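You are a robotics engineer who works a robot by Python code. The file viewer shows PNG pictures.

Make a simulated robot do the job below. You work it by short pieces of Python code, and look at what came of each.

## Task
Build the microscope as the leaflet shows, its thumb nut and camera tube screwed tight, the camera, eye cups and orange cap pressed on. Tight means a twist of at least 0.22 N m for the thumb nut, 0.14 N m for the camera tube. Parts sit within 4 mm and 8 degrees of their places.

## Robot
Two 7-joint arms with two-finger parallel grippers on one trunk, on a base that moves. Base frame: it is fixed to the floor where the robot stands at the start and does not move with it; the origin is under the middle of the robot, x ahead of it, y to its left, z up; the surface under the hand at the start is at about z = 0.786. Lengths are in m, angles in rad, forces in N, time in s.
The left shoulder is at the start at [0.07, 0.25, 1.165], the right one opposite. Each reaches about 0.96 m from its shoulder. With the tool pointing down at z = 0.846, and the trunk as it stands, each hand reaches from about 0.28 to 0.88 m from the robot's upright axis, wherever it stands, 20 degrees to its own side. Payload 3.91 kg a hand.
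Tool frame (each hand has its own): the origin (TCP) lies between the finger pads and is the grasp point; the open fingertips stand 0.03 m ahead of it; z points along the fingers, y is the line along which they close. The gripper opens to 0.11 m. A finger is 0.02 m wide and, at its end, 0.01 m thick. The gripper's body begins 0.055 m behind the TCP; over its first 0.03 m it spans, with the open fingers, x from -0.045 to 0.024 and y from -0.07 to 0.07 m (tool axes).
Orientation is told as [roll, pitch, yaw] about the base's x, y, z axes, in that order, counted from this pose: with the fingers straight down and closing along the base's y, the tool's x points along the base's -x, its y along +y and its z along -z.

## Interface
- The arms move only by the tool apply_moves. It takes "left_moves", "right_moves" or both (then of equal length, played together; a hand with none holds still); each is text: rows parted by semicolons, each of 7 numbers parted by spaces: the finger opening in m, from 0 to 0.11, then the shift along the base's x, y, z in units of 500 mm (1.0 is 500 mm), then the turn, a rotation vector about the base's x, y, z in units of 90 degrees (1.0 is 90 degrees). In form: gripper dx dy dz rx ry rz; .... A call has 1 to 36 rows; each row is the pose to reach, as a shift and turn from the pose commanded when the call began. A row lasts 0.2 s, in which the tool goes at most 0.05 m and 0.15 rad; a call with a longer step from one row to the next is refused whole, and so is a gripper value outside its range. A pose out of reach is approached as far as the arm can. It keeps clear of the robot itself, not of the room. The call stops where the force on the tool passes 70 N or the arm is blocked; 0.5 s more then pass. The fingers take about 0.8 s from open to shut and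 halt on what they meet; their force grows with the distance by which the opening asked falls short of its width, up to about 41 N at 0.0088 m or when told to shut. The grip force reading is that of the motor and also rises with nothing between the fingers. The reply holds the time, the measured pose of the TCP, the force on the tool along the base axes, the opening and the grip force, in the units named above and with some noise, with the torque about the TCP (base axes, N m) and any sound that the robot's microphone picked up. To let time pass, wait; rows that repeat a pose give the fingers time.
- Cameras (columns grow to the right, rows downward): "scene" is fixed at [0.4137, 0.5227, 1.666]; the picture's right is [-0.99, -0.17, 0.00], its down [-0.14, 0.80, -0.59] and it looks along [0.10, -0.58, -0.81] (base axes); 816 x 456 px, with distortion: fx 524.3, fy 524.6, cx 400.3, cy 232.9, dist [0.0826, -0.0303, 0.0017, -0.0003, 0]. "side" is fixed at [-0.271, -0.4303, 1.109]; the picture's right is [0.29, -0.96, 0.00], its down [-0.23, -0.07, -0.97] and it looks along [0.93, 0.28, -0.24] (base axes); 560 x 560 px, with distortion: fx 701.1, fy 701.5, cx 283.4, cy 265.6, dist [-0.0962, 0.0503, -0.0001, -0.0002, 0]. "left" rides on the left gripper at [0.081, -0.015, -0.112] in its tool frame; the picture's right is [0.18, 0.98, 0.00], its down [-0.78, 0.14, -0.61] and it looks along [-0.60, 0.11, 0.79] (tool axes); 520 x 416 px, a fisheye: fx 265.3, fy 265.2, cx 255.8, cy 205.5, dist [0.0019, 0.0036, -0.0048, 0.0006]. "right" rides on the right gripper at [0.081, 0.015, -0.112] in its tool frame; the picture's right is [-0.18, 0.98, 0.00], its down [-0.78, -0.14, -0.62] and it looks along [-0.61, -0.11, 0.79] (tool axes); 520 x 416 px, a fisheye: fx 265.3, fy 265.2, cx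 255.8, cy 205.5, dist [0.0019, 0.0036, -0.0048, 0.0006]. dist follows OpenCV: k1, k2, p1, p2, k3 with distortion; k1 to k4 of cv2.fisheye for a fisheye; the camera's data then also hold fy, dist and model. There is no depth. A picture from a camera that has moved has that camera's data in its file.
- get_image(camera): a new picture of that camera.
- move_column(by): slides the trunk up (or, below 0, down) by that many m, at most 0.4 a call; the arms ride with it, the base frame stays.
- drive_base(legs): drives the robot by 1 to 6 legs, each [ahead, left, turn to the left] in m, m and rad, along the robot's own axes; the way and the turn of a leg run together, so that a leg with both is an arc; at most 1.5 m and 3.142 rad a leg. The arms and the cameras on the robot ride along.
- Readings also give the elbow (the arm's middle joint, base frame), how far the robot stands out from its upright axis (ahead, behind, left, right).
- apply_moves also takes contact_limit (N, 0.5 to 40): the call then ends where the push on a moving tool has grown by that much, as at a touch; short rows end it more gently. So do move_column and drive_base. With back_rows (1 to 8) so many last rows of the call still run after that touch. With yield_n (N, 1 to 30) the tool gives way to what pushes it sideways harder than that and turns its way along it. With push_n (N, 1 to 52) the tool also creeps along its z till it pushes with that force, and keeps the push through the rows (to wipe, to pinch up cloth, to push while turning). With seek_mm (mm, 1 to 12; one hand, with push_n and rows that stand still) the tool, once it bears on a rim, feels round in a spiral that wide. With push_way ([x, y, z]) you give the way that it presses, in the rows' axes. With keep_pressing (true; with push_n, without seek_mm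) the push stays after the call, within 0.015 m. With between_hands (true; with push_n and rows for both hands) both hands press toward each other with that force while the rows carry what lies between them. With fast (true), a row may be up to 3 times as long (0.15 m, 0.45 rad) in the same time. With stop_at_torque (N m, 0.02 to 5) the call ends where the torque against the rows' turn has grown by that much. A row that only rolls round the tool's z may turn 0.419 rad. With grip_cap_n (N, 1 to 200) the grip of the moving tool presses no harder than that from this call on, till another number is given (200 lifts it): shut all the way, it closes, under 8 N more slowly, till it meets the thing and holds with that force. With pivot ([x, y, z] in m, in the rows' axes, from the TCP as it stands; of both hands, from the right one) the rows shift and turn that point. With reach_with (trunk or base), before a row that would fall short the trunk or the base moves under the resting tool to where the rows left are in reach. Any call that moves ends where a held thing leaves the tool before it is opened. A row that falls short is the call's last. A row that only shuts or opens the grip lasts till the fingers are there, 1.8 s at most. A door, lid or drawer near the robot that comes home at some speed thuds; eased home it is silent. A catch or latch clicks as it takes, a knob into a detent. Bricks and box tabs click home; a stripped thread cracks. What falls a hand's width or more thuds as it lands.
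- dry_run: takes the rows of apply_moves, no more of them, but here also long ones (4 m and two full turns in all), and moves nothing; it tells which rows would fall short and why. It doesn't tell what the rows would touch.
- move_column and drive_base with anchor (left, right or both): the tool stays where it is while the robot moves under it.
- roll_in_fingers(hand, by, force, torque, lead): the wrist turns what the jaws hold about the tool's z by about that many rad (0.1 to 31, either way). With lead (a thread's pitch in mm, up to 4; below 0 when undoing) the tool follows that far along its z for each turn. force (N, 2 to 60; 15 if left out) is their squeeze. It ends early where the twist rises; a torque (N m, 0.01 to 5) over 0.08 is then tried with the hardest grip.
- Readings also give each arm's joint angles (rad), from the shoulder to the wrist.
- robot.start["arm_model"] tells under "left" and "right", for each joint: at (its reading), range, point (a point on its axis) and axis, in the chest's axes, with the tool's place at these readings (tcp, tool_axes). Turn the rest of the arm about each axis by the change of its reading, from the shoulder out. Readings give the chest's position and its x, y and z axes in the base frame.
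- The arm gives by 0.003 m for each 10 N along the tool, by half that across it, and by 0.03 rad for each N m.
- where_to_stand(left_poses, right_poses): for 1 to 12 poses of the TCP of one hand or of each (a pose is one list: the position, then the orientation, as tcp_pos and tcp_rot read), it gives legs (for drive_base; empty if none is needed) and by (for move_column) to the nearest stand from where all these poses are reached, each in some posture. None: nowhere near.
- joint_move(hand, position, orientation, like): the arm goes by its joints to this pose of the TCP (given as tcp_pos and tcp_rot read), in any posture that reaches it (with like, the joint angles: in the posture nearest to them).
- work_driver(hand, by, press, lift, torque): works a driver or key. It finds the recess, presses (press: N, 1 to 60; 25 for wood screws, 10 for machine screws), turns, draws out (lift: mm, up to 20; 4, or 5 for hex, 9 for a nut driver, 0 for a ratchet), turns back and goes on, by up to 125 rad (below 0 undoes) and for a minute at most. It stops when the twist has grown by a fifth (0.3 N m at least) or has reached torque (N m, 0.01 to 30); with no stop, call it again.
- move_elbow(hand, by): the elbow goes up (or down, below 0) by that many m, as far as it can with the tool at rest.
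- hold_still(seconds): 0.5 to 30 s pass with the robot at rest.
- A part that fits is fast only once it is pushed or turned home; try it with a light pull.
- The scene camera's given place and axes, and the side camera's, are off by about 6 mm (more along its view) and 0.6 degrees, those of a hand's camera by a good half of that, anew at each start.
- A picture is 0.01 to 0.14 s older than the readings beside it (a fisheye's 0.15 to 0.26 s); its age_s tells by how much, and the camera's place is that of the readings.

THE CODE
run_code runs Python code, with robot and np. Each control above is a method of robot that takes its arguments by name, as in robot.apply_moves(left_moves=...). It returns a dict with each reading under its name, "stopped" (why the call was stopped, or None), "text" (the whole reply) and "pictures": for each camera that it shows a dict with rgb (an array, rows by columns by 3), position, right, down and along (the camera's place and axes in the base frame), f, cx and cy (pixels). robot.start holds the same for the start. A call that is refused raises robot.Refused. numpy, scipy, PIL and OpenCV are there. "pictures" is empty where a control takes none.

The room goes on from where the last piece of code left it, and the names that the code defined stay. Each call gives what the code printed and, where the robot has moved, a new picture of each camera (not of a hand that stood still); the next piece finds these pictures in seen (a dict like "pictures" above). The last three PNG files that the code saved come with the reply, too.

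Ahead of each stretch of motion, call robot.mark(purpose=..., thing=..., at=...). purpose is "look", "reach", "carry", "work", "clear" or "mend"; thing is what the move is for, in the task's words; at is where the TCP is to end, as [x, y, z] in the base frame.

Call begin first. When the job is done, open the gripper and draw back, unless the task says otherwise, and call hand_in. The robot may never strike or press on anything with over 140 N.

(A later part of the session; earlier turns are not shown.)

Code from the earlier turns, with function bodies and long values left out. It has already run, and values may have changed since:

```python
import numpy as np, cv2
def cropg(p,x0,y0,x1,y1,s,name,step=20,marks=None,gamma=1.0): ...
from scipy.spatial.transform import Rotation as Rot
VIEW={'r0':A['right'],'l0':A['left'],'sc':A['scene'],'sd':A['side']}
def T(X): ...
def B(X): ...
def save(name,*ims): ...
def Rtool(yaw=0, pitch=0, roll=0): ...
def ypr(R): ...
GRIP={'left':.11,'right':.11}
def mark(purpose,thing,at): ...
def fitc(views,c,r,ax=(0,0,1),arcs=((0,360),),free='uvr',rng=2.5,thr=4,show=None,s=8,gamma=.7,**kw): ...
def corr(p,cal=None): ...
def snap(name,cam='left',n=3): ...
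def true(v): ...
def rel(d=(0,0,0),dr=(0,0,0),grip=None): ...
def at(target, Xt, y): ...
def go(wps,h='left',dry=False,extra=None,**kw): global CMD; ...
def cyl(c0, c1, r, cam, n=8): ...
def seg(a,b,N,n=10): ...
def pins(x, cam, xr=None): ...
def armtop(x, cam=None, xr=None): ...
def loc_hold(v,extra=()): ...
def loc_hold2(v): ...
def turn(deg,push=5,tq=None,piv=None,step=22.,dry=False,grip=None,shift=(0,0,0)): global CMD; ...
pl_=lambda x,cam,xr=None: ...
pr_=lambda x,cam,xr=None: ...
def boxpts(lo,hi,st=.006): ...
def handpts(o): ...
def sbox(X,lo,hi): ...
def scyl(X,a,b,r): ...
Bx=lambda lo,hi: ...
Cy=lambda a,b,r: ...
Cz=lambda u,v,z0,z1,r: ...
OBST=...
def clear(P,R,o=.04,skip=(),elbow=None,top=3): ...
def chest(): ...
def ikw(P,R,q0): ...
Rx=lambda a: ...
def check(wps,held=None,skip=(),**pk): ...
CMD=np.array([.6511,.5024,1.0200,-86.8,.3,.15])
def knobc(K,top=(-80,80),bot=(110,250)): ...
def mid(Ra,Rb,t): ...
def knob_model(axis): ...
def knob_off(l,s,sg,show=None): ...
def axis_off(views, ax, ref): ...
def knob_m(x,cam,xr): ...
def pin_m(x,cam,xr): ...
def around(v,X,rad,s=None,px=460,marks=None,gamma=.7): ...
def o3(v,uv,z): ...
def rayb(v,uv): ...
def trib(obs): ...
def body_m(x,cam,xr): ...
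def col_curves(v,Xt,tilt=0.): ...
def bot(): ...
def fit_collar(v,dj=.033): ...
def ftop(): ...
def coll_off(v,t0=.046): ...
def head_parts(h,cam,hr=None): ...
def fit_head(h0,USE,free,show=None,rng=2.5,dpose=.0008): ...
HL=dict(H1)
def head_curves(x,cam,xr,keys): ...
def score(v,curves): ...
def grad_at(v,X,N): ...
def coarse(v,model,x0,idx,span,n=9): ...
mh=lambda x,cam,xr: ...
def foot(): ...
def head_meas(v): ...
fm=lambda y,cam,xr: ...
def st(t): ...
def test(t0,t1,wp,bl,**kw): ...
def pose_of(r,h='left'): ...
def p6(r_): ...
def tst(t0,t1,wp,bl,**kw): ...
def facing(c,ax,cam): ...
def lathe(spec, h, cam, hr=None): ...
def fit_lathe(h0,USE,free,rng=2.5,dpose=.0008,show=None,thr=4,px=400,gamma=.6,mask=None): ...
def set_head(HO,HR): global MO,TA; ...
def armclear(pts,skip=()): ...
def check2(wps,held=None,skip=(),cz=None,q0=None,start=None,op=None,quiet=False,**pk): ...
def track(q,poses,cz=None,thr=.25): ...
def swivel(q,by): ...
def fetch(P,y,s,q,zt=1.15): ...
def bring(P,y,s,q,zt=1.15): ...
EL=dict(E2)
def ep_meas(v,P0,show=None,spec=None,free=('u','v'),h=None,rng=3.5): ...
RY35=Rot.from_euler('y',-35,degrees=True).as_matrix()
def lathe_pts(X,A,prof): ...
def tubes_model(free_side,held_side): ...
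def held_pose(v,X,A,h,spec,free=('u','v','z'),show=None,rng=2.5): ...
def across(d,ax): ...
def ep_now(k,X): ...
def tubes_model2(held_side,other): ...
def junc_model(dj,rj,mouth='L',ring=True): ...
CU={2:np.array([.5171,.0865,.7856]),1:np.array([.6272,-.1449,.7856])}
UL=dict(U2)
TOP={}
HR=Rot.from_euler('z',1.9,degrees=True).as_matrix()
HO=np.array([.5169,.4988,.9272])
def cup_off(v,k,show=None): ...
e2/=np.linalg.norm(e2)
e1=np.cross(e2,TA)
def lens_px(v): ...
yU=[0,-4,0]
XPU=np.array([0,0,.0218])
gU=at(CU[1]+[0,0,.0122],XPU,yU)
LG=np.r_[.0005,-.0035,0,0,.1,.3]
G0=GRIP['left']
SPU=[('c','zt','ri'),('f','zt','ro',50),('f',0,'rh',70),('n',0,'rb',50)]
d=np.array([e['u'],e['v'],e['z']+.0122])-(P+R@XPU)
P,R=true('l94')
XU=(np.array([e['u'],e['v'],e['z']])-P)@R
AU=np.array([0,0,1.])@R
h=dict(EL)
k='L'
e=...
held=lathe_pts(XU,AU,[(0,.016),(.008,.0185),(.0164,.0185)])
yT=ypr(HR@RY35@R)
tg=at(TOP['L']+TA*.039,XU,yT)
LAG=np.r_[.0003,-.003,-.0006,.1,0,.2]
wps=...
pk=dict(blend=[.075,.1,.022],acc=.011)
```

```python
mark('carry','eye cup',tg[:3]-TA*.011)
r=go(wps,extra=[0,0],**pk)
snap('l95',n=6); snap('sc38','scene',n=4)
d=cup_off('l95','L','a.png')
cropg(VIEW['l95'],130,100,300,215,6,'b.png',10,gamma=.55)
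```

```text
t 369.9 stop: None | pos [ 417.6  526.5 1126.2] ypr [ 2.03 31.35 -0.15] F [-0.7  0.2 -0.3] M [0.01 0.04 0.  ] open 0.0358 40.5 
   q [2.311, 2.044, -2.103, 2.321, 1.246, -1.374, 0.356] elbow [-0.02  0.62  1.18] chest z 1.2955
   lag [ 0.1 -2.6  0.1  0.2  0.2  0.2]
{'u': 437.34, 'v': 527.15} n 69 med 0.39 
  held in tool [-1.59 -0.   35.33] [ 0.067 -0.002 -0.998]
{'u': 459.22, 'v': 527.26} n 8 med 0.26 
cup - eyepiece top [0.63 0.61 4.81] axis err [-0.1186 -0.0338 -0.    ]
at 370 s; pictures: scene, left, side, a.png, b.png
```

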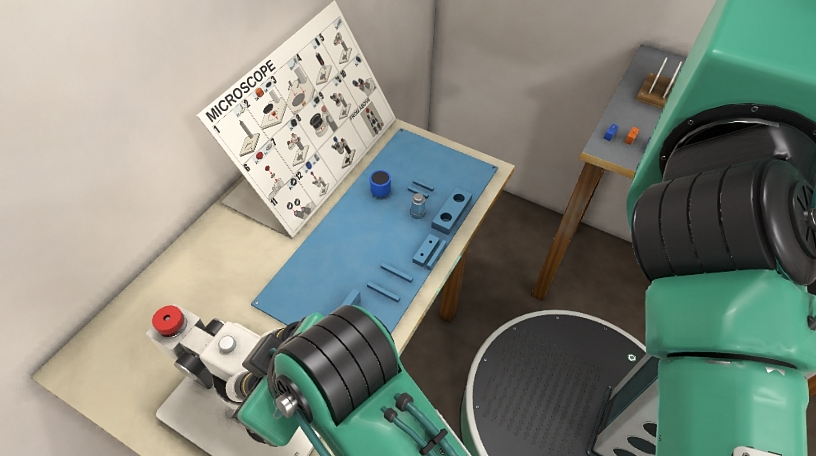

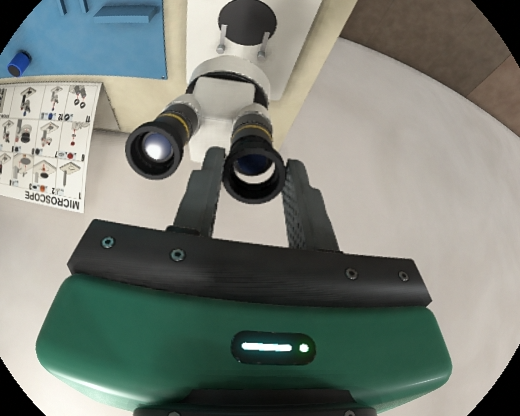

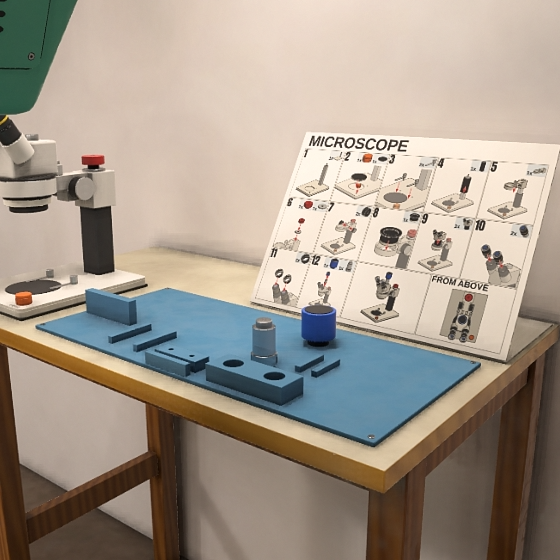

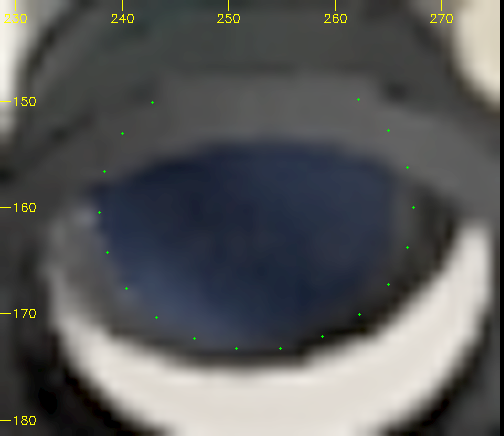

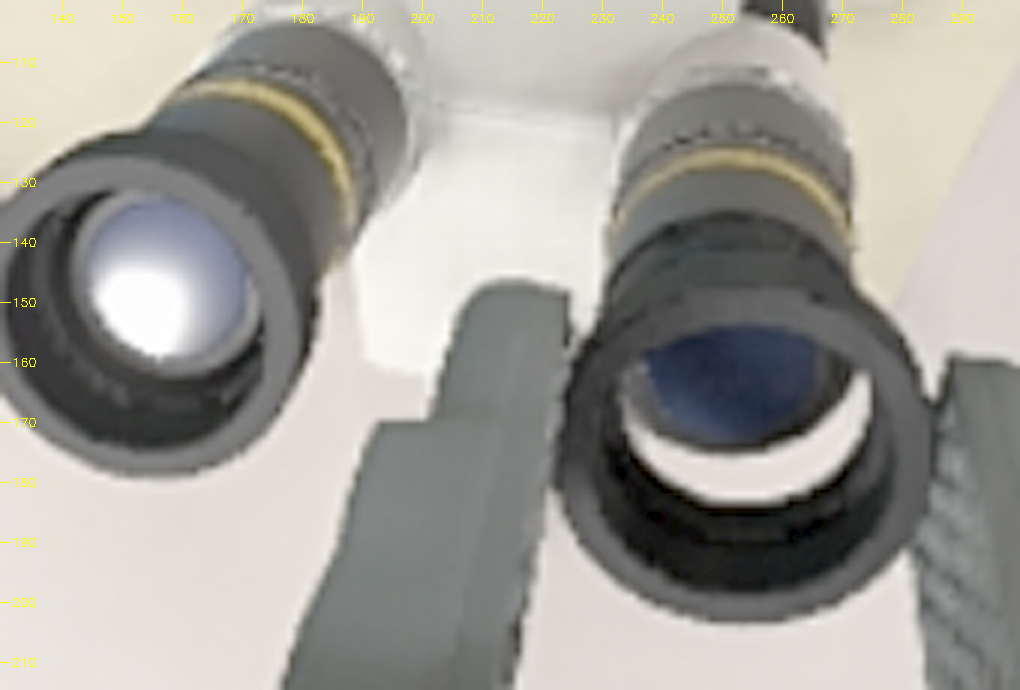

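```python
def cup_off2(v,k,XU,AU,show=None):
    P,R=true(v); c0=P+R@XU; a=R@AU; cam=T(corr(VIEW[v])['position'])
    h=dict(UL); h.update(u=c0[0],v=c0[1],z=c0[2],au=a[0]/10,av=a[1]/10)
    e=fit_lathe(h,{v:[('f',0,'rh',75)]},['u','v'],rng=2,dpose=1e-6,show=show and 'b.png'); c=np.array([e['u'],e['v'],e['z']]); c=cam+(c-cam)*((c0-cam)@TA)/((c-cam)@TA)
    h=dict(EL); h.update(u=TOP[k][0],v=TOP[k][1],z=TOP[k][2],au=TA[0]/10,av=TA[1]/10,zq=.0335,rq=.0122)
    e=fit_lathe(h,{v:[('f','zq','rq',65)]},['u','v'],rng=2,dpose=1e-6,show=show)
    t=np.array([e['u'],e['v'],e['z']])+TA*.0335; t0=TOP[k]+TA*.0335; t=cam+(t-cam)*((t0-cam)@TA)/((t-cam)@TA)
    print(v,'cup - eyepiece top',across(c-t,TA),'cup moved',across(c-c0,TA))
cup_off2('l89','R',np.array([-.0016,-.0002,.0357]),np.array([0.2052,0.0064,-0.9786]))
cup_off2('l95','L',XU,AU,'a.png')
save('c.png',*[cropg(VIEW[v],215,120,295,210,6,None,10,gamma=.55) for v in('l94','l95')])
```

```text
{'u': 438.59, 'v': 464.9} n 17 med 0.11 
{'u': 462.0, 'v': 467.52} n 12 med 0.31 
l89 cup - eyepiece top [-1.23 -1.87  5.18] cup moved [-0.03  0.21  0.  ]
{'u': 436.84, 'v': 527.28} n 18 med 0.12 
{'u': 459.26, 'v': 526.43} n 16 med 0.22 
l95 cup - eyepiece top [0.31 1.59 6.2 ] cup moved [0.1  0.04 0.  ]
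at 370 s; pictures: b.png, a.png, c.png
```

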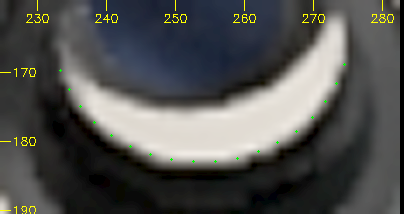

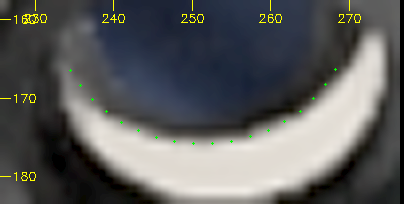

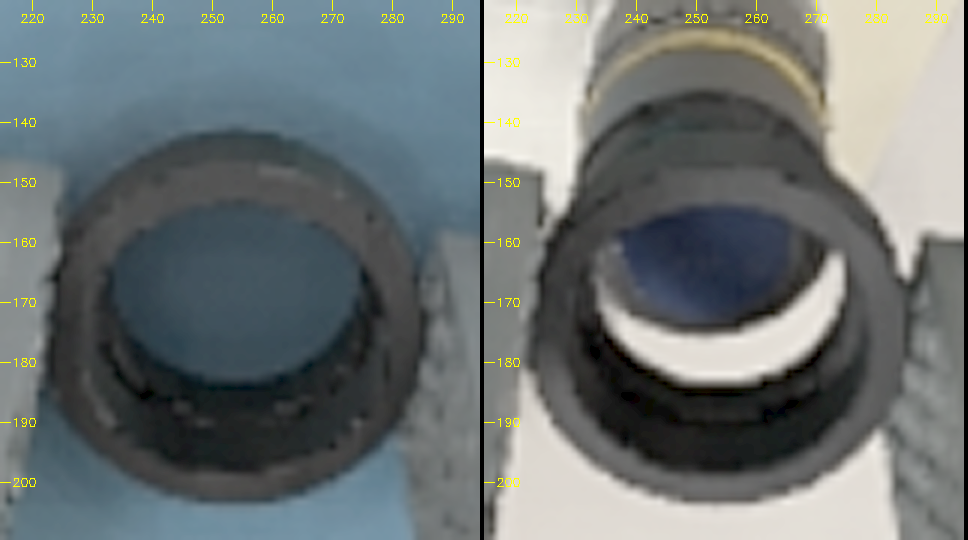

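```python
a_=rel(-.0005*e1-.0010*e2-.002*TA); c_=a_.copy(); c_[:3]-=.0135*TA
mark('work','eye cup',c_)
r=go([a_,c_],v=.003,acc=.002,blend=.0006,contact_limit=9)
print(ep_now('L',XU))
```

```text
t 371.7 stop: stopped in row 6 (left hand): the force on the tool changed by as much as was asked; the commanded pose now lies on the row's line, as far along as the tool got | pos [ 422.   526.5 1118.3] ypr [ 2.06 31.3   0.07] F [ 0.5  0.6 -1.3] M [ 0.06 -0.03  0.02] open 0.0358 40.9 
   q [2.295, 2.03, -2.124, 2.318, 1.225, -1.346, 0.372] elbow [-0.02  0.62  1.18] chest z 1.2954
   > heard: snap
   > stopped in row 6 (left hand): the force on the tool changed by as much as was asked; the commanded pose now lies on the row's line, as far along as the tool got
[-1.32 -0.02 31.94]
at 372 s; pictures: scene, left, side
```

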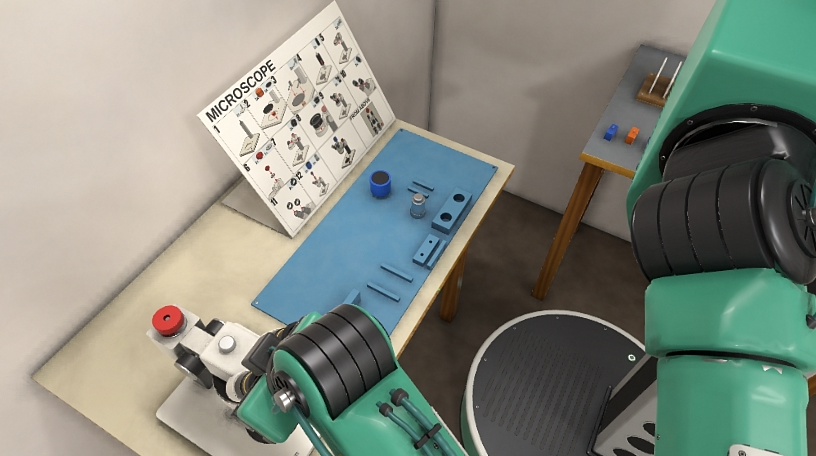

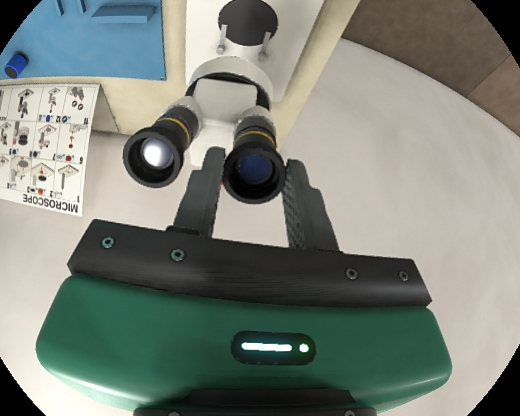

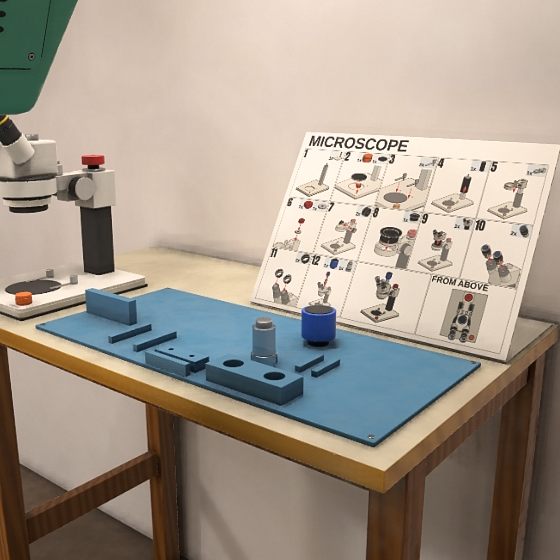

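```python
snap('l96',n=5)
r=go([rel(TA*.004)],v=.004,acc=.003,extra=[0]); print(ep_now('L',XU))
snap('l97',n=5)
save('a.png',*[cropg(VIEW[v],215,105,295,210,6,None,10,gamma=.55) for v in('l96','l97')])
```

```text
t 372.5 stop: None | pos [ 420.4  525.9 1122.8] ypr [ 2.06 31.48 -0.  ] F [ 1.4  0.4 -0.2] M [ 0.01 -0.04  0.01] open 0.0358 41.5 
   q [2.293, 2.035, -2.108, 2.323, 1.234, -1.354, 0.37] elbow [-0.02  0.62  1.18] chest z 1.2955
   lag [ 0.4 -2.3  1.   0.2  0.3  0.3]
[ 0.11 -0.54 36.6 ]
at 373 s; pictures: scene, left, side, a.png
```

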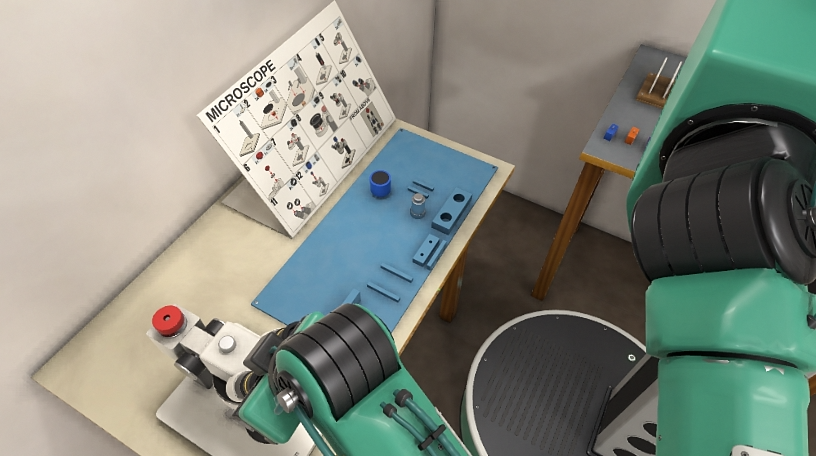

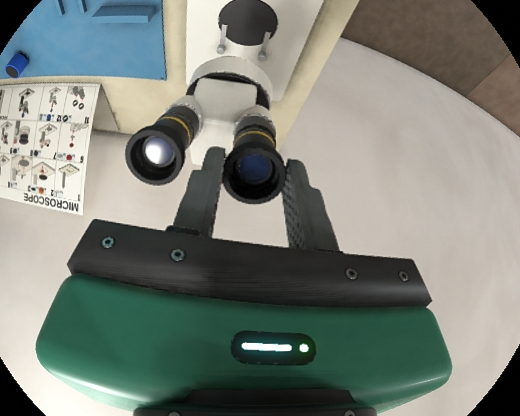

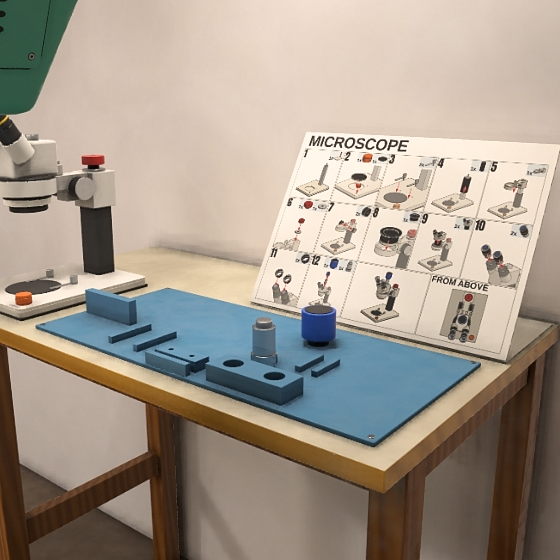

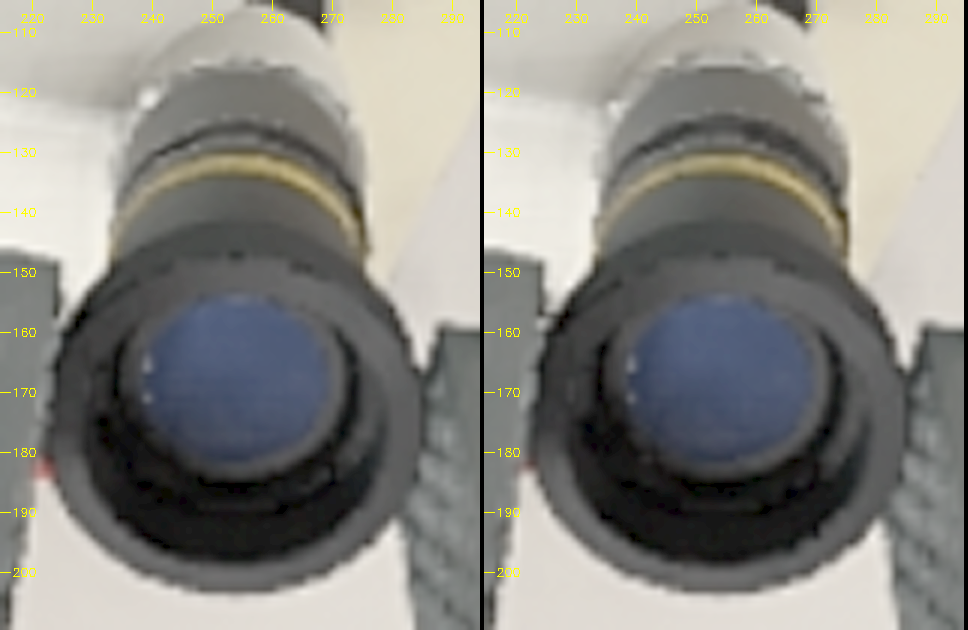

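```python
r=go([rel(-TA*.011)],v=.004,acc=.003,contact_limit=9); print(ep_now('L',XU))
snap('l98',n=5); snap('sd41','side',n=8)
del OBST['cup1']; OBST['cL']=Cy(MO['L']+TA*.029,MO['L']+TA*.0455,.0185)
ct=np.array([.52,.014,.812]); cm=np.array([.62,.003,.81])
save('a.png',*[around(v,ct,.036,px=480,gamma=.7) for v in ('sd41','l62','l88')])
save('b.png',*[around(v,cm,.036,px=480,gamma=.6) for v in ('sd41','l24','l94')])
save('c.png',*[cropg(VIEW[v],215,105,295,210,6,None,10,gamma=.55) for v in('l96','l98')])
```

```text
t 374.1 stop: stopped in row 4 (left hand): the force on the tool changed by as much as was asked; the commanded pose now lies on the row's line, as far along as the tool got | pos [ 424.1  525.  1116.6] ypr [ 2.06 31.29 -0.03] F [-4.   0.4  2.8] M [0.01 0.06 0.02] open 0.0358 41.2 
   q [2.281, 2.019, -2.126, 2.311, 1.223, -1.33, 0.377] elbow [-0.02  0.62  1.18] chest z 1.2945
   > stopped in row 4 (left hand): the force on the tool changed by as much as was asked; the commanded pose now lies on the row's line, as far along as the tool got
[-0.5  -1.65 29.35]
sd41 [241 314] [288 371] 8.42
l62 [ 54 103] [127 173] 6.58
l88 [ 72 104] [186 225] 3.97
sd41 [296 299] [342 351] 9.23
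l24 [319   0] [449  95] 3.69
l94 [420 167] [481 247] 6.0
at 374 s; pictures: scene, left, side, a.png, b.png, c.png
```

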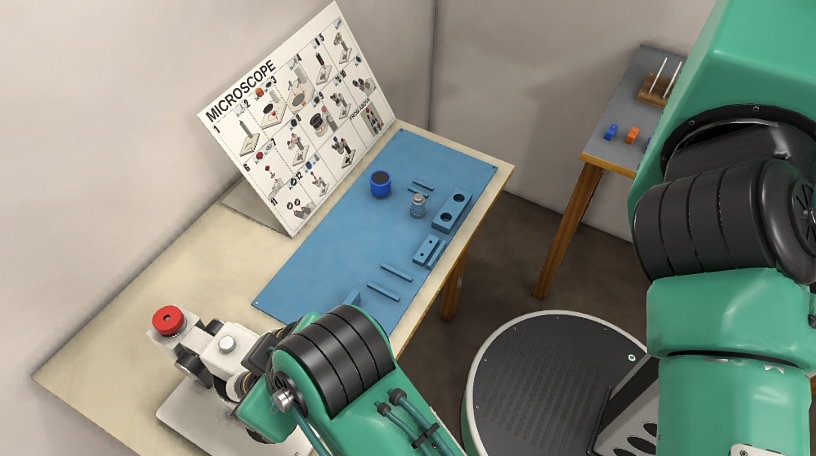

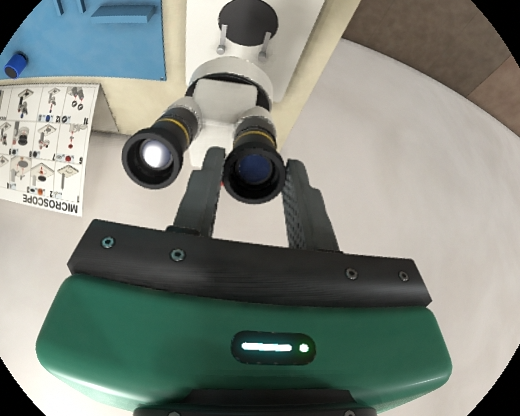

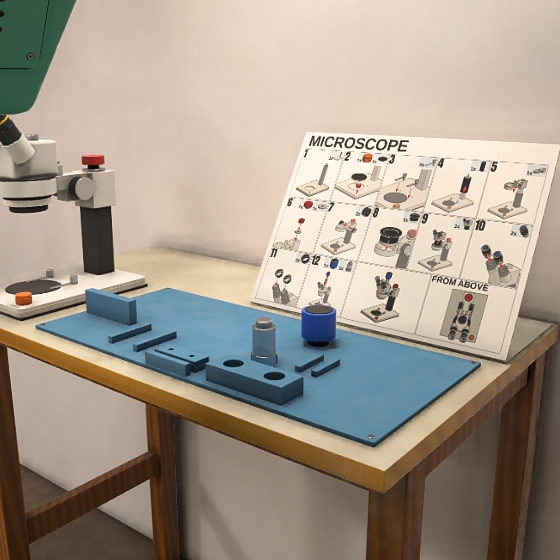

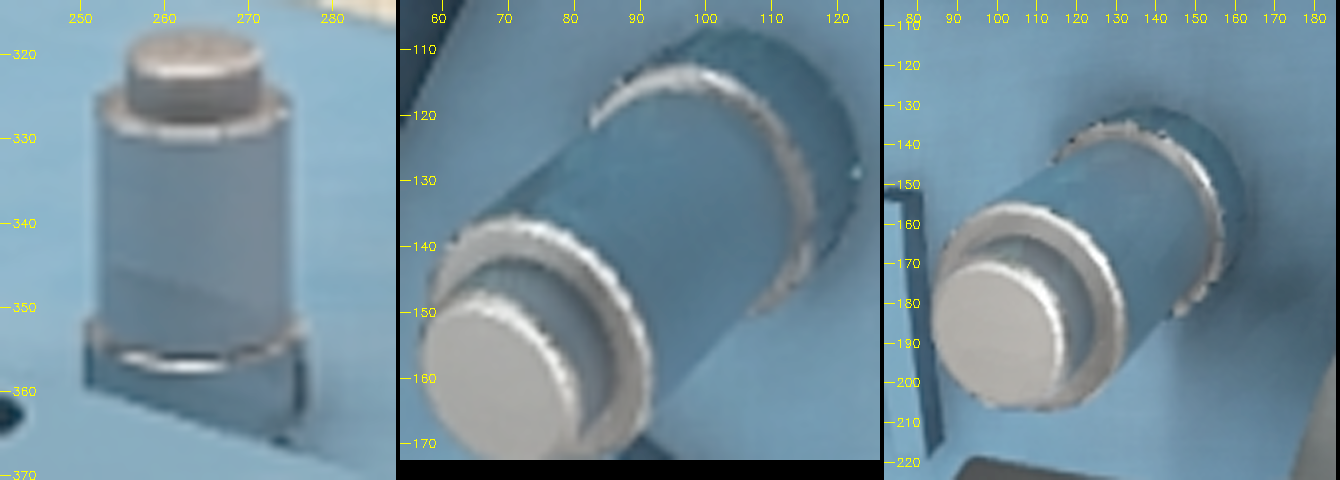

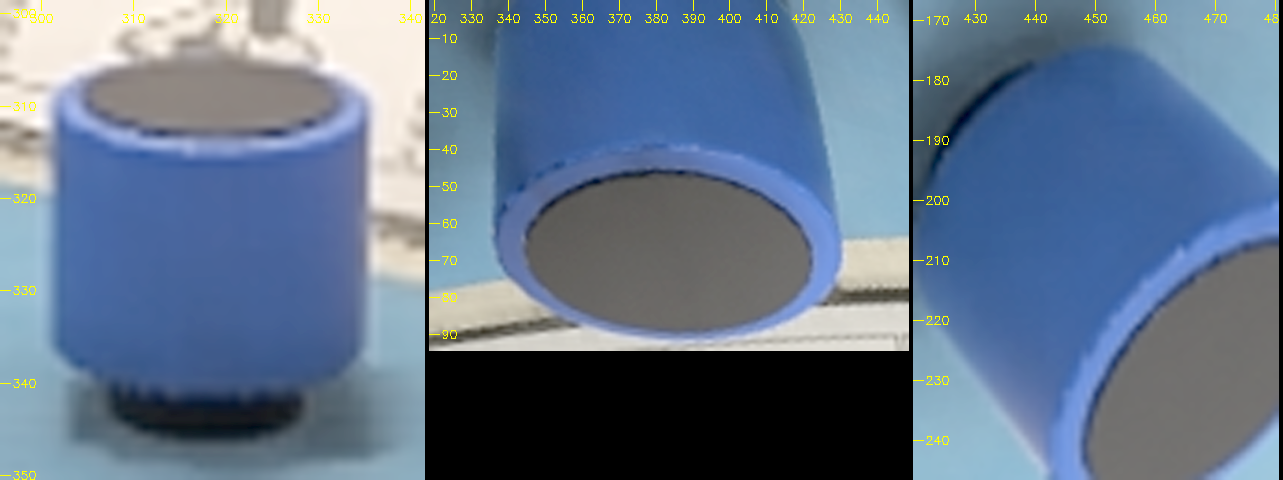

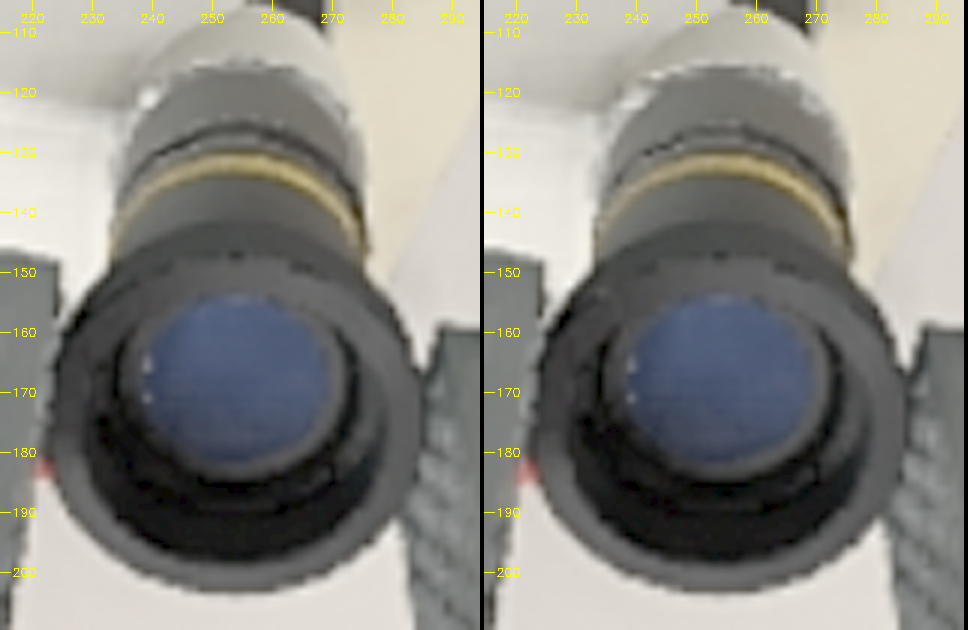

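```python
T0=dict(u=.5198,v=.0139,z=.7856,zc=.010,rc=.016,zb=.047,rb=.014,zt=.0555,rt=.0098)
SPT=[('c','zt','rt'),('n','zb','rb',85),('n','zc','rc',70),('n',0,'rc',60),('s',.016,.040,'rb')]
TT=fit_lathe(T0,{'l88':SPT,'l87':SPT,'l62':SPT,'sd41':[('f','zt','rt'),('s',.049,.054,'rt'),('s',.016,.040,'rb'),('s',.003,.009,'rc'),('n','zc','rc'),('n','zb','rb')],'l61':SPT,'l33':SPT,'sc38':SPT},['u','v','zc','rc','zb','rb','zt','rt'],rng=2.5,show='a.png',gamma=.7,thr=3)
K0=dict(u=.6205,v=.0033,z=.7856,z1=.008,rf=.0135,rb=.0225,zt=.0475,rd=.0188)
SPK=[('c','zt','rd'),('s',.014,.042,'rb'),('n','z1','rb',60)]
KK=fit_lathe(K0,{'sd41':SPK+[('n',0,'rf',70)],'l24':SPK[:2],'l94':SPK,'l93':SPK,'l71':SPK,'l61':SPK,'sc38':SPK},['u','v','z1','rf','rb','zt','rd'],rng=3,show='b.png',gamma=.6)
# port
for vs in (['sc37'],['sc35'],['sc31']):
    fitc(vs,HO+HR@[HL['up'],0,HL['zp']],.0091,free='uv',rng=2)
print(HO+HR@[HL['up'],0,HL['zp']],HL)
```

```text
{'u': 520.27, 'v': 14.3, 'zc': 12.71, 'rc': 16.18, 'zb': 47.44, 'rb': 13.96, 'zt': 54.86, 'rt': 9.21} n 688 med 0.21 {'l88': [-0.8, -0.6, 0.7], 'l87': [0.4, 1.0, 0.7], 'l62': [-0.6, -0.4, -0.5], 'sd41': [0.2, 0.3, 1.3], 'l61': [0.5, -1.2, -0.4], 'l33': [0.1, 0.7, 0.9], 'sc38': [0.2, 0.2, -0.2]}
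{'u': 619.85, 'v': 2.96, 'z1': 10.8, 'rf': 13.37, 'rb': 22.59, 'zt': 46.91, 'rd': 19.02} n 471 med 0.18 {'sd41': [-0.3, -0.1, -0.2], 'l24': [-0.5, 0.6, 0.3], 'l94': [0.5, -0.6, -0.0], 'l93': [-0.4, 0.8, 1.1], 'l71': [-0.2, -0.3, -0.4], 'l61': [0.7, -0.6, -0.1], 'sc38': [0.1, 0.2, -0.2]}
circle [ 532.87  500.28 1046.44    9.1 ] n 68 med res 0.35
circle [ 532.94  500.24 1046.44    9.1 ] n 67 med res 0.28
circle [ 532.6   499.35 1046.44    9.1 ] n 72 med res 0.39
[0.533  0.4993 1.0464] {'u': 0, 'v': 0, 'z0': 0.0, 'yaw': 0, 'rf': 0.02913884361099053, 'zb': 0.05604546046748471, 'zt': 0.10795705192637306, 'w': 0.027628785073140396, 'ur': 0.04057894245240223, 'uf': -0.04061785684423219, 'up': 0.01615198641447533, 'rp': 0.009110830752137774, 'zp': 0.11923977544093067, 'tu': -0.055522689732810715, 'tv': 0.030978574440940633, 'tz': 0.13628667740103606, 'tilt': 0.06108652381980153, 'ro': 0.015915214985466133, 'ri': 0.013476331545070445}
at 374 s; pictures: a.png, b.png
```

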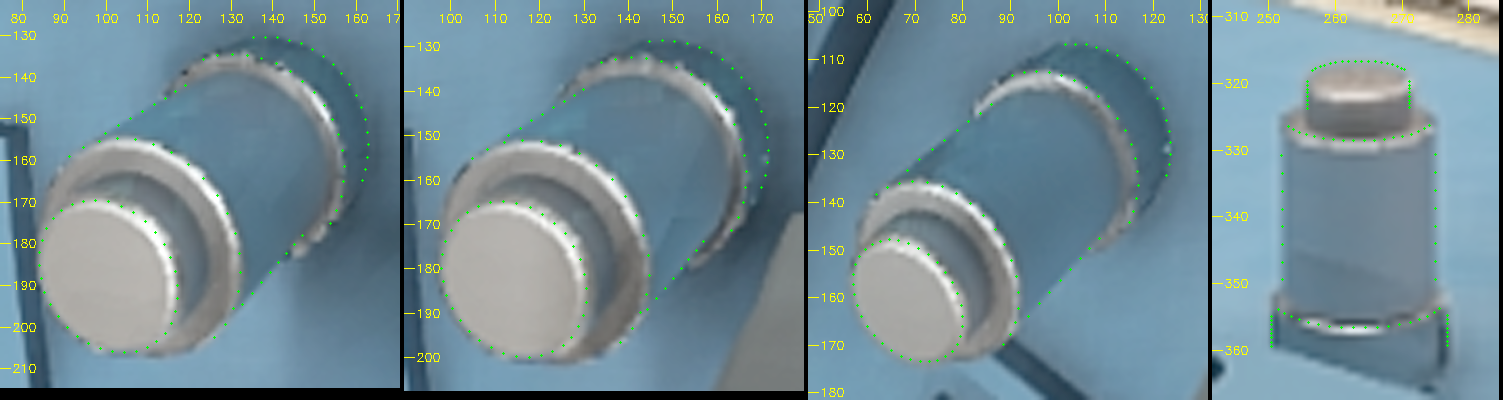

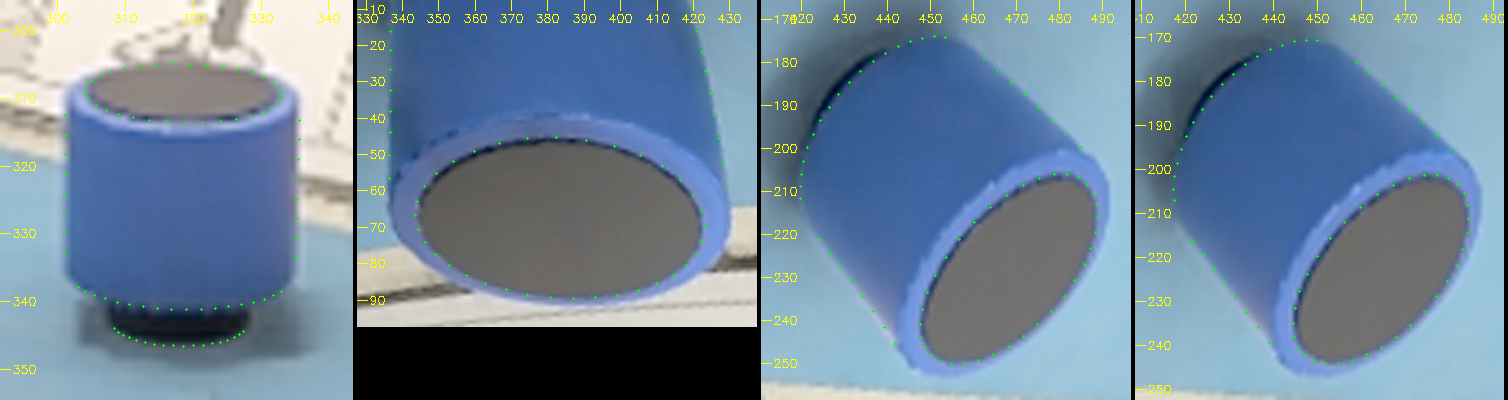

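```python
TB=np.array([.5202,.0143,.7856]); TL=dict(TT); TL.update(au=0,av=0,zc=.0125,rc=.016,zb=.047,rb=.014,zt=.055,rt=.0093)
OBST['tube']=Cz(*TB[:2],.7856,.841,.0145)
gT=np.r_[TB+[0,0,.046],0,0,0]; LG=np.r_[.0008,-.0036,-.0005,0,.15,.35]
G0=GRIP['left']; GRIP['left']=.048
wps=[np.r_[CMD[:3]+TA*.055,CMD[3:],.048],np.r_[.48,.35,1.19,0,12,0,.046],np.r_[gT[:2]-LG[:2],.96,0,0,0,.044],np.r_[gT+np.r_[0,0,.008,0,0,0]-LG,.044]]
pk=dict(blend=[.018,.1,.075],acc=.012)
check2(wps,**pk); Q=go(wps,dry=True,**pk); GRIP['left']=G0
```

```text
21 rows, margin 0.14 j4 err 0.0 dq 0.18 ARM (119, 'elbow', 'cR', 20) [(5, 'finger', 'cL', 0), (5, 'finger', 'tube', 18), (10, 'finger', 'cR', 0), (24, 'finger', 'table', 20), (38, 'finger', 'rack', 19), (47, 'finger', 'eR', 4)] q [ 1.5  0.2 -2.2  1.6  1.4 -1.   1.5] elbow [0.49 0.32 1.24]
21 rows; every row is in reach
at 374 s; pictures: scene, side
```

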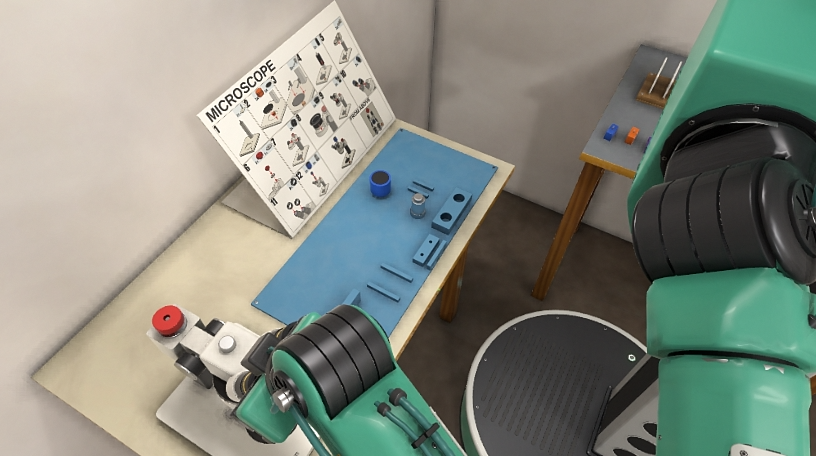

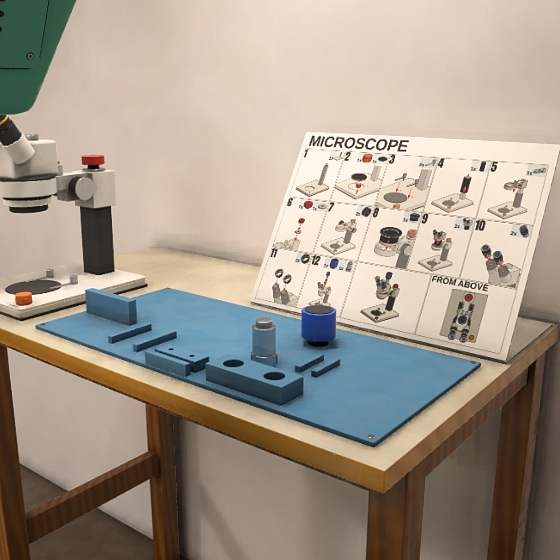

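```python
mark('clear','eye cup',CMD[:3]+TA*.055)
r=go([rel(TA*.0008,grip=.048)],n=1)
snap('l99',n=4)
wps[2][6]=.05; wps[3][6]=.05
mark('reach','camera tube',gT)
r=go(wps,extra=[.05],**pk)
snap('l100',n=5); snap('sc39','scene',n=6); snap('sd42','side',n=6)
SPT=[('c','zt','rt'),('n','zb','rb',85),('n','zc','rc',70),('n',0,'rc',60)]
e=ep_meas('l100',TB,'a.png',spec=SPT,h=TL,free=('u','v')); P,R=true('l100'); d=np.array([e['u'],e['v'],e['z']+.031])-(P+R@[0,0,.015]); print(np.round(d*1000,1))
```

```text
t 375.1 stop: None | pos [ 423.9  525.8 1117.2] ypr [ 2.16 31.22  0.09] F [-0.9  0.8  0.3] M [ 0.01 -0.01  0.02] open 0.0474 0.0 
   q [2.279, 2.021, -2.121, 2.313, 1.225, -1.333, 0.377] elbow [-0.02  0.62  1.18] chest z 1.2959
   lag [ 0.6 -2.6  0.1  0.3  0.1  0.4]
t 380.2 stop: None | pos [519.6  12.8 838.9] ypr [ 0.11 -0.3   0.13] F [ 0.5  0.3 -0.1] M [ 0.02 -0.02 -0.02] open 0.0494 0.1 
   q [1.457, 0.183, -2.161, 1.646, 1.386, -0.977, 1.545] elbow [0.49 0.32 1.24] chest z 1.2958
   lag [ 0.2 -5.1 -1.2  0.1 -0.2  0.5]
{'u': 519.72, 'v': 14.17} n 82 med 0.51 
[ 0.2  1.3 -7.3]
at 380 s; pictures: scene, left, side, a.png
```

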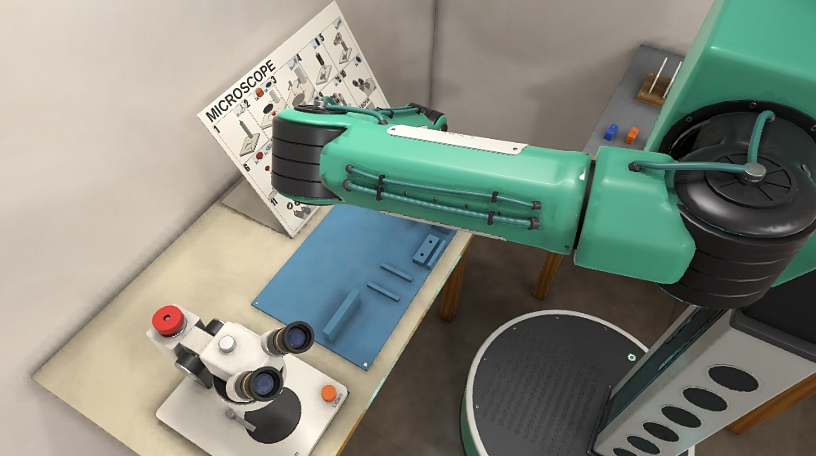

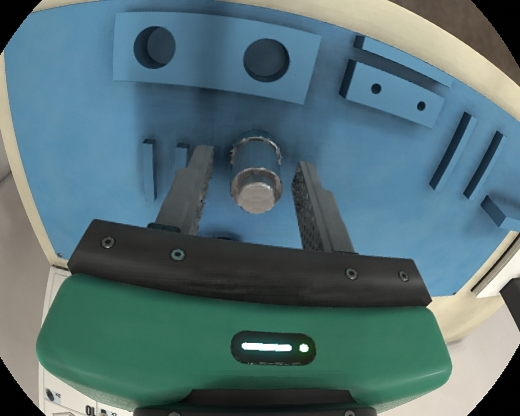

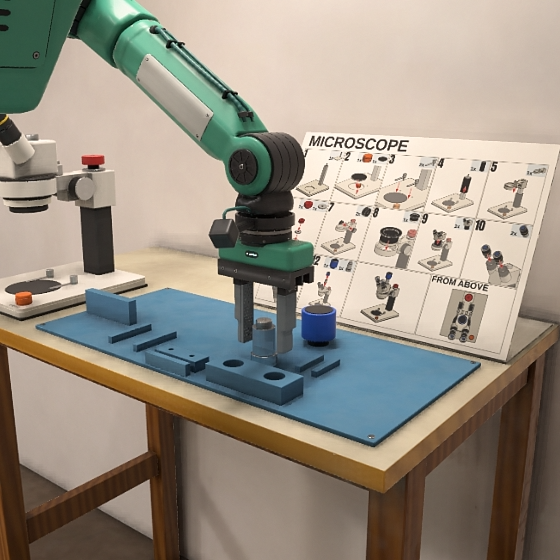

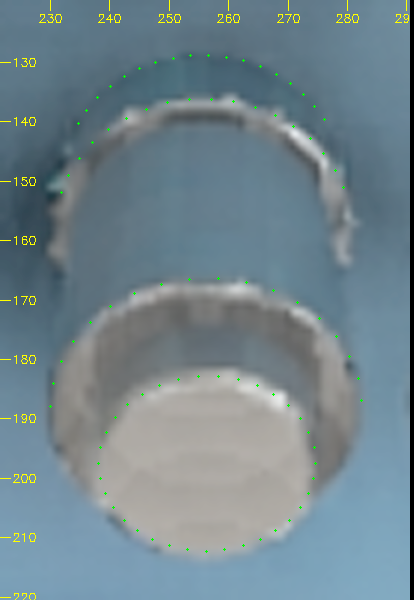

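```python
r=go([rel([.0003,.0012,-.0072],[0,.3,-.1],grip=.04)],extra=[0],acc=.008)
snap('l101',n=6); snap('sd43','side',n=6)
e=ep_meas('l101',TB,'a.png',spec=SPT,h=TL,free=('u','v'))
P,R=true('l101'); XT=(np.array([e['u'],e['v'],e['z']])-P)@R; AT=np.array([0,0,1.])@R; print(P,XT,AT)
e=ep_meas('l101',TB,None,spec=SPT,h=TL,free=('u','v','z')); print((np.array([e['u'],e['v'],e['z']])-P)@R)
cropg(VIEW['sd43'],225,285,305,370,9,'b.png',10,gamma=.7)
```

```text
t 381.4 stop: None | pos [521.   15.8 833.1] ypr [0.09 0.24 0.09] F [ 0.2 -0.2  0.1] M [-0.07 -0.02  0.02] open 0.0265 40.6 
   q [1.449, 0.183, -2.168, 1.644, 1.363, -0.969, 1.555] elbow [0.49 0.32 1.24] chest z 1.2958
   lag [ 1.3 -3.3  0.2  0.1  0.1  0.5]
{'u': 522.66, 'v': 16.03} n 61 med 0.66 
[0.521  0.0158 0.8331] [-0.0015  0.0001  0.0476] [-0.0045  0.0012 -1.    ]
{'u': 520.53, 'v': 16.05, 'z': 787.42} n 70 med 0.35 
[0.0006 0.0001 0.0457]
at 381 s; pictures: scene, left, side, a.png, b.png
```

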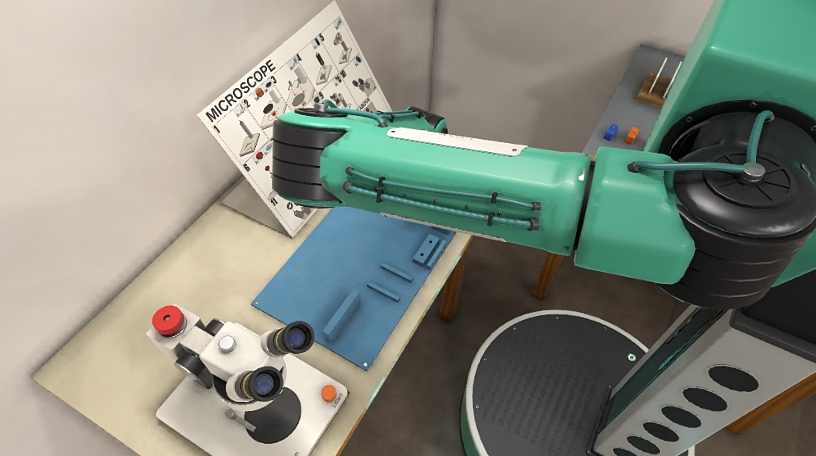

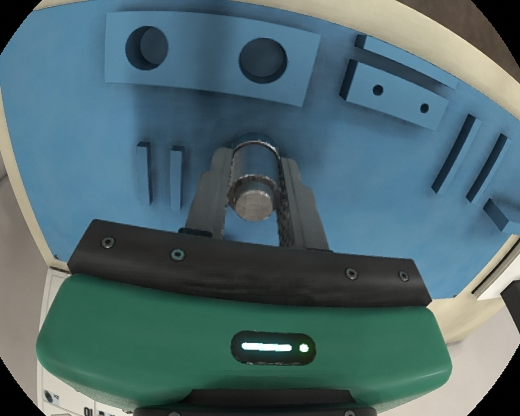

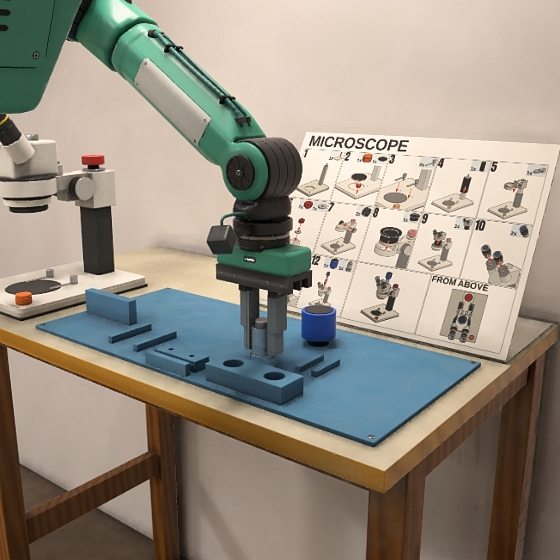

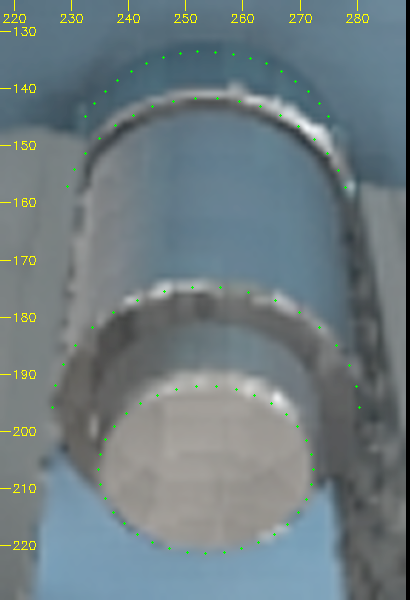

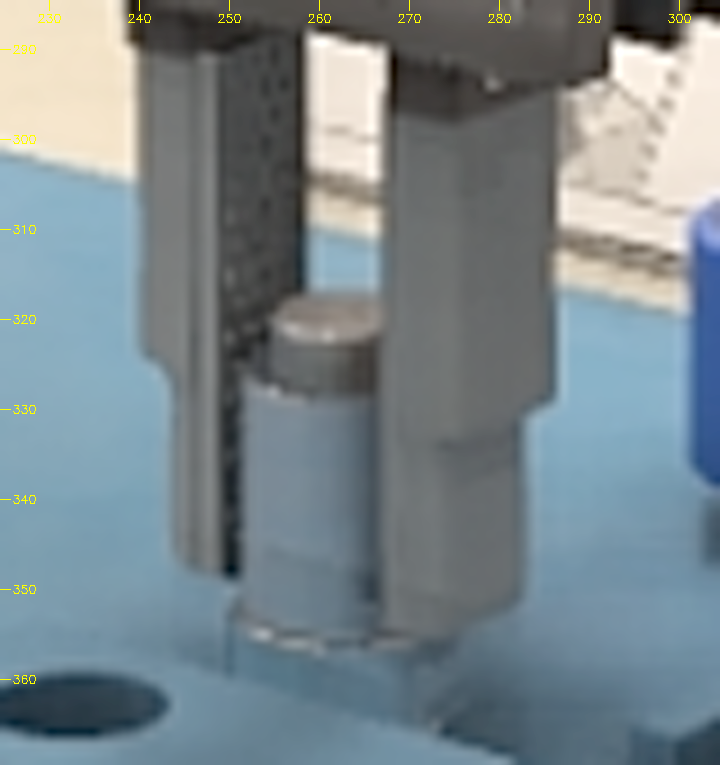

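```python
XT=np.array([-.0002,.0001,.0466])
pt=fitc(['sc39'],[.5329,.5,1.0464],.0091,free='uv',rng=2)[:3]; PT=np.array([.5329,.4998,1.0464])
held=lathe_pts(XT,AT,[(0,.016),(.0125,.016),(.047,.014)])
Rw=Rot.from_euler('z',105,degrees=True).as_matrix()@R; yT=ypr(Rw); tg=at(PT+[0,0,.0045],XT,yT); print(tg)
LAG=np.r_[.0005,-.0028,0,.1,0,0]
wps=[np.r_[CMD[:3]+[0,0,.13],CMD[3:]],np.r_[.545,.33,1.14,75,0,0],np.r_[tg[:2],1.14,yT]-LAG,tg-LAG]
pk=dict(blend=[.075,.1,.025],acc=.011)
check2(wps,held,skip=('tube',),**pk); Q=go(wps,dry=True,**pk)
for yw in range(105,-260,-30): print(yw,clear(np.r_[PT[:2],1.0364+.0466],Rtool(yw,0,0),.038,skip=('port',),top=3))
```

```text
circle [ 532.91  500.09 1046.4     9.1 ] n 72 med res 0.44
[  0.5332   0.4994   1.0975 105.0986   0.2584   0.0702]
21 rows, margin 0.36 j3 err 0.0 dq 0.08 ARM (114, 'elbow', 'cR', 0) [(5, 'held', 'port', 20), (6, 'held', 'table', 0), (14, 'held', 'head', 20), (21, 'finger', 'port', 20), (23, 'finger', 'table', 0), (26, 'held', 'rack', 0)] q [ 2.1  1.3 -2.2  1.8  1.7 -1.4  2.3] elbow [0.19 0.64 1.34]
21 rows; every row is in reach
105 [(16, 'finger', 'head'), (17, 'finger', 'tR'), (21, 'finger', 'tL')]
75 [(16, 'finger', 'head'), (17, 'finger', 'tL'), (24, 'finger', 'tR')]
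45 [(16, 'finger', 'head'), (16, 'finger', 'tL'), (29, 'finger', 'eL')]
15 [(16, 'finger', 'head'), (22, 'finger', 'tL'), (32, 'finger', 'tR')]
-15 [(16, 'finger', 'head'), (21, 'finger', 'tR'), (33, 'finger', 'tL')]
-45 [(16, 'finger', 'head'), (17, 'finger', 'tR'), (29, 'finger', 'eR')]
-75 [(16, 'finger', 'head'), (17, 'finger', 'tR'), (21, 'finger', 'tL')]
-105 [(16, 'finger', 'head'), (17, 'finger', 'tL'), (24, 'finger', 'tR')]
-135 [(16, 'finger', 'head'), (16, 'finger', 'tL'), (29, 'finger', 'eL')]
-165 [(16, 'finger', 'head'), (22, 'finger', 'tL'), (32, 'finger', 'tR')]
-195 [(16, 'finger', 'head'), (21, 'finger', 'tR'), (33, 'finger', 'tL')]
-225 [(16, 'finger', 'head'), (17, 'finger', 'tR'), (29, 'finger', 'eR')]
-255 [(16, 'finger', 'head'), (17, 'finger', 'tR'), (21, 'finger', 'tL')]
at 381 s; pictures: scene, side
```

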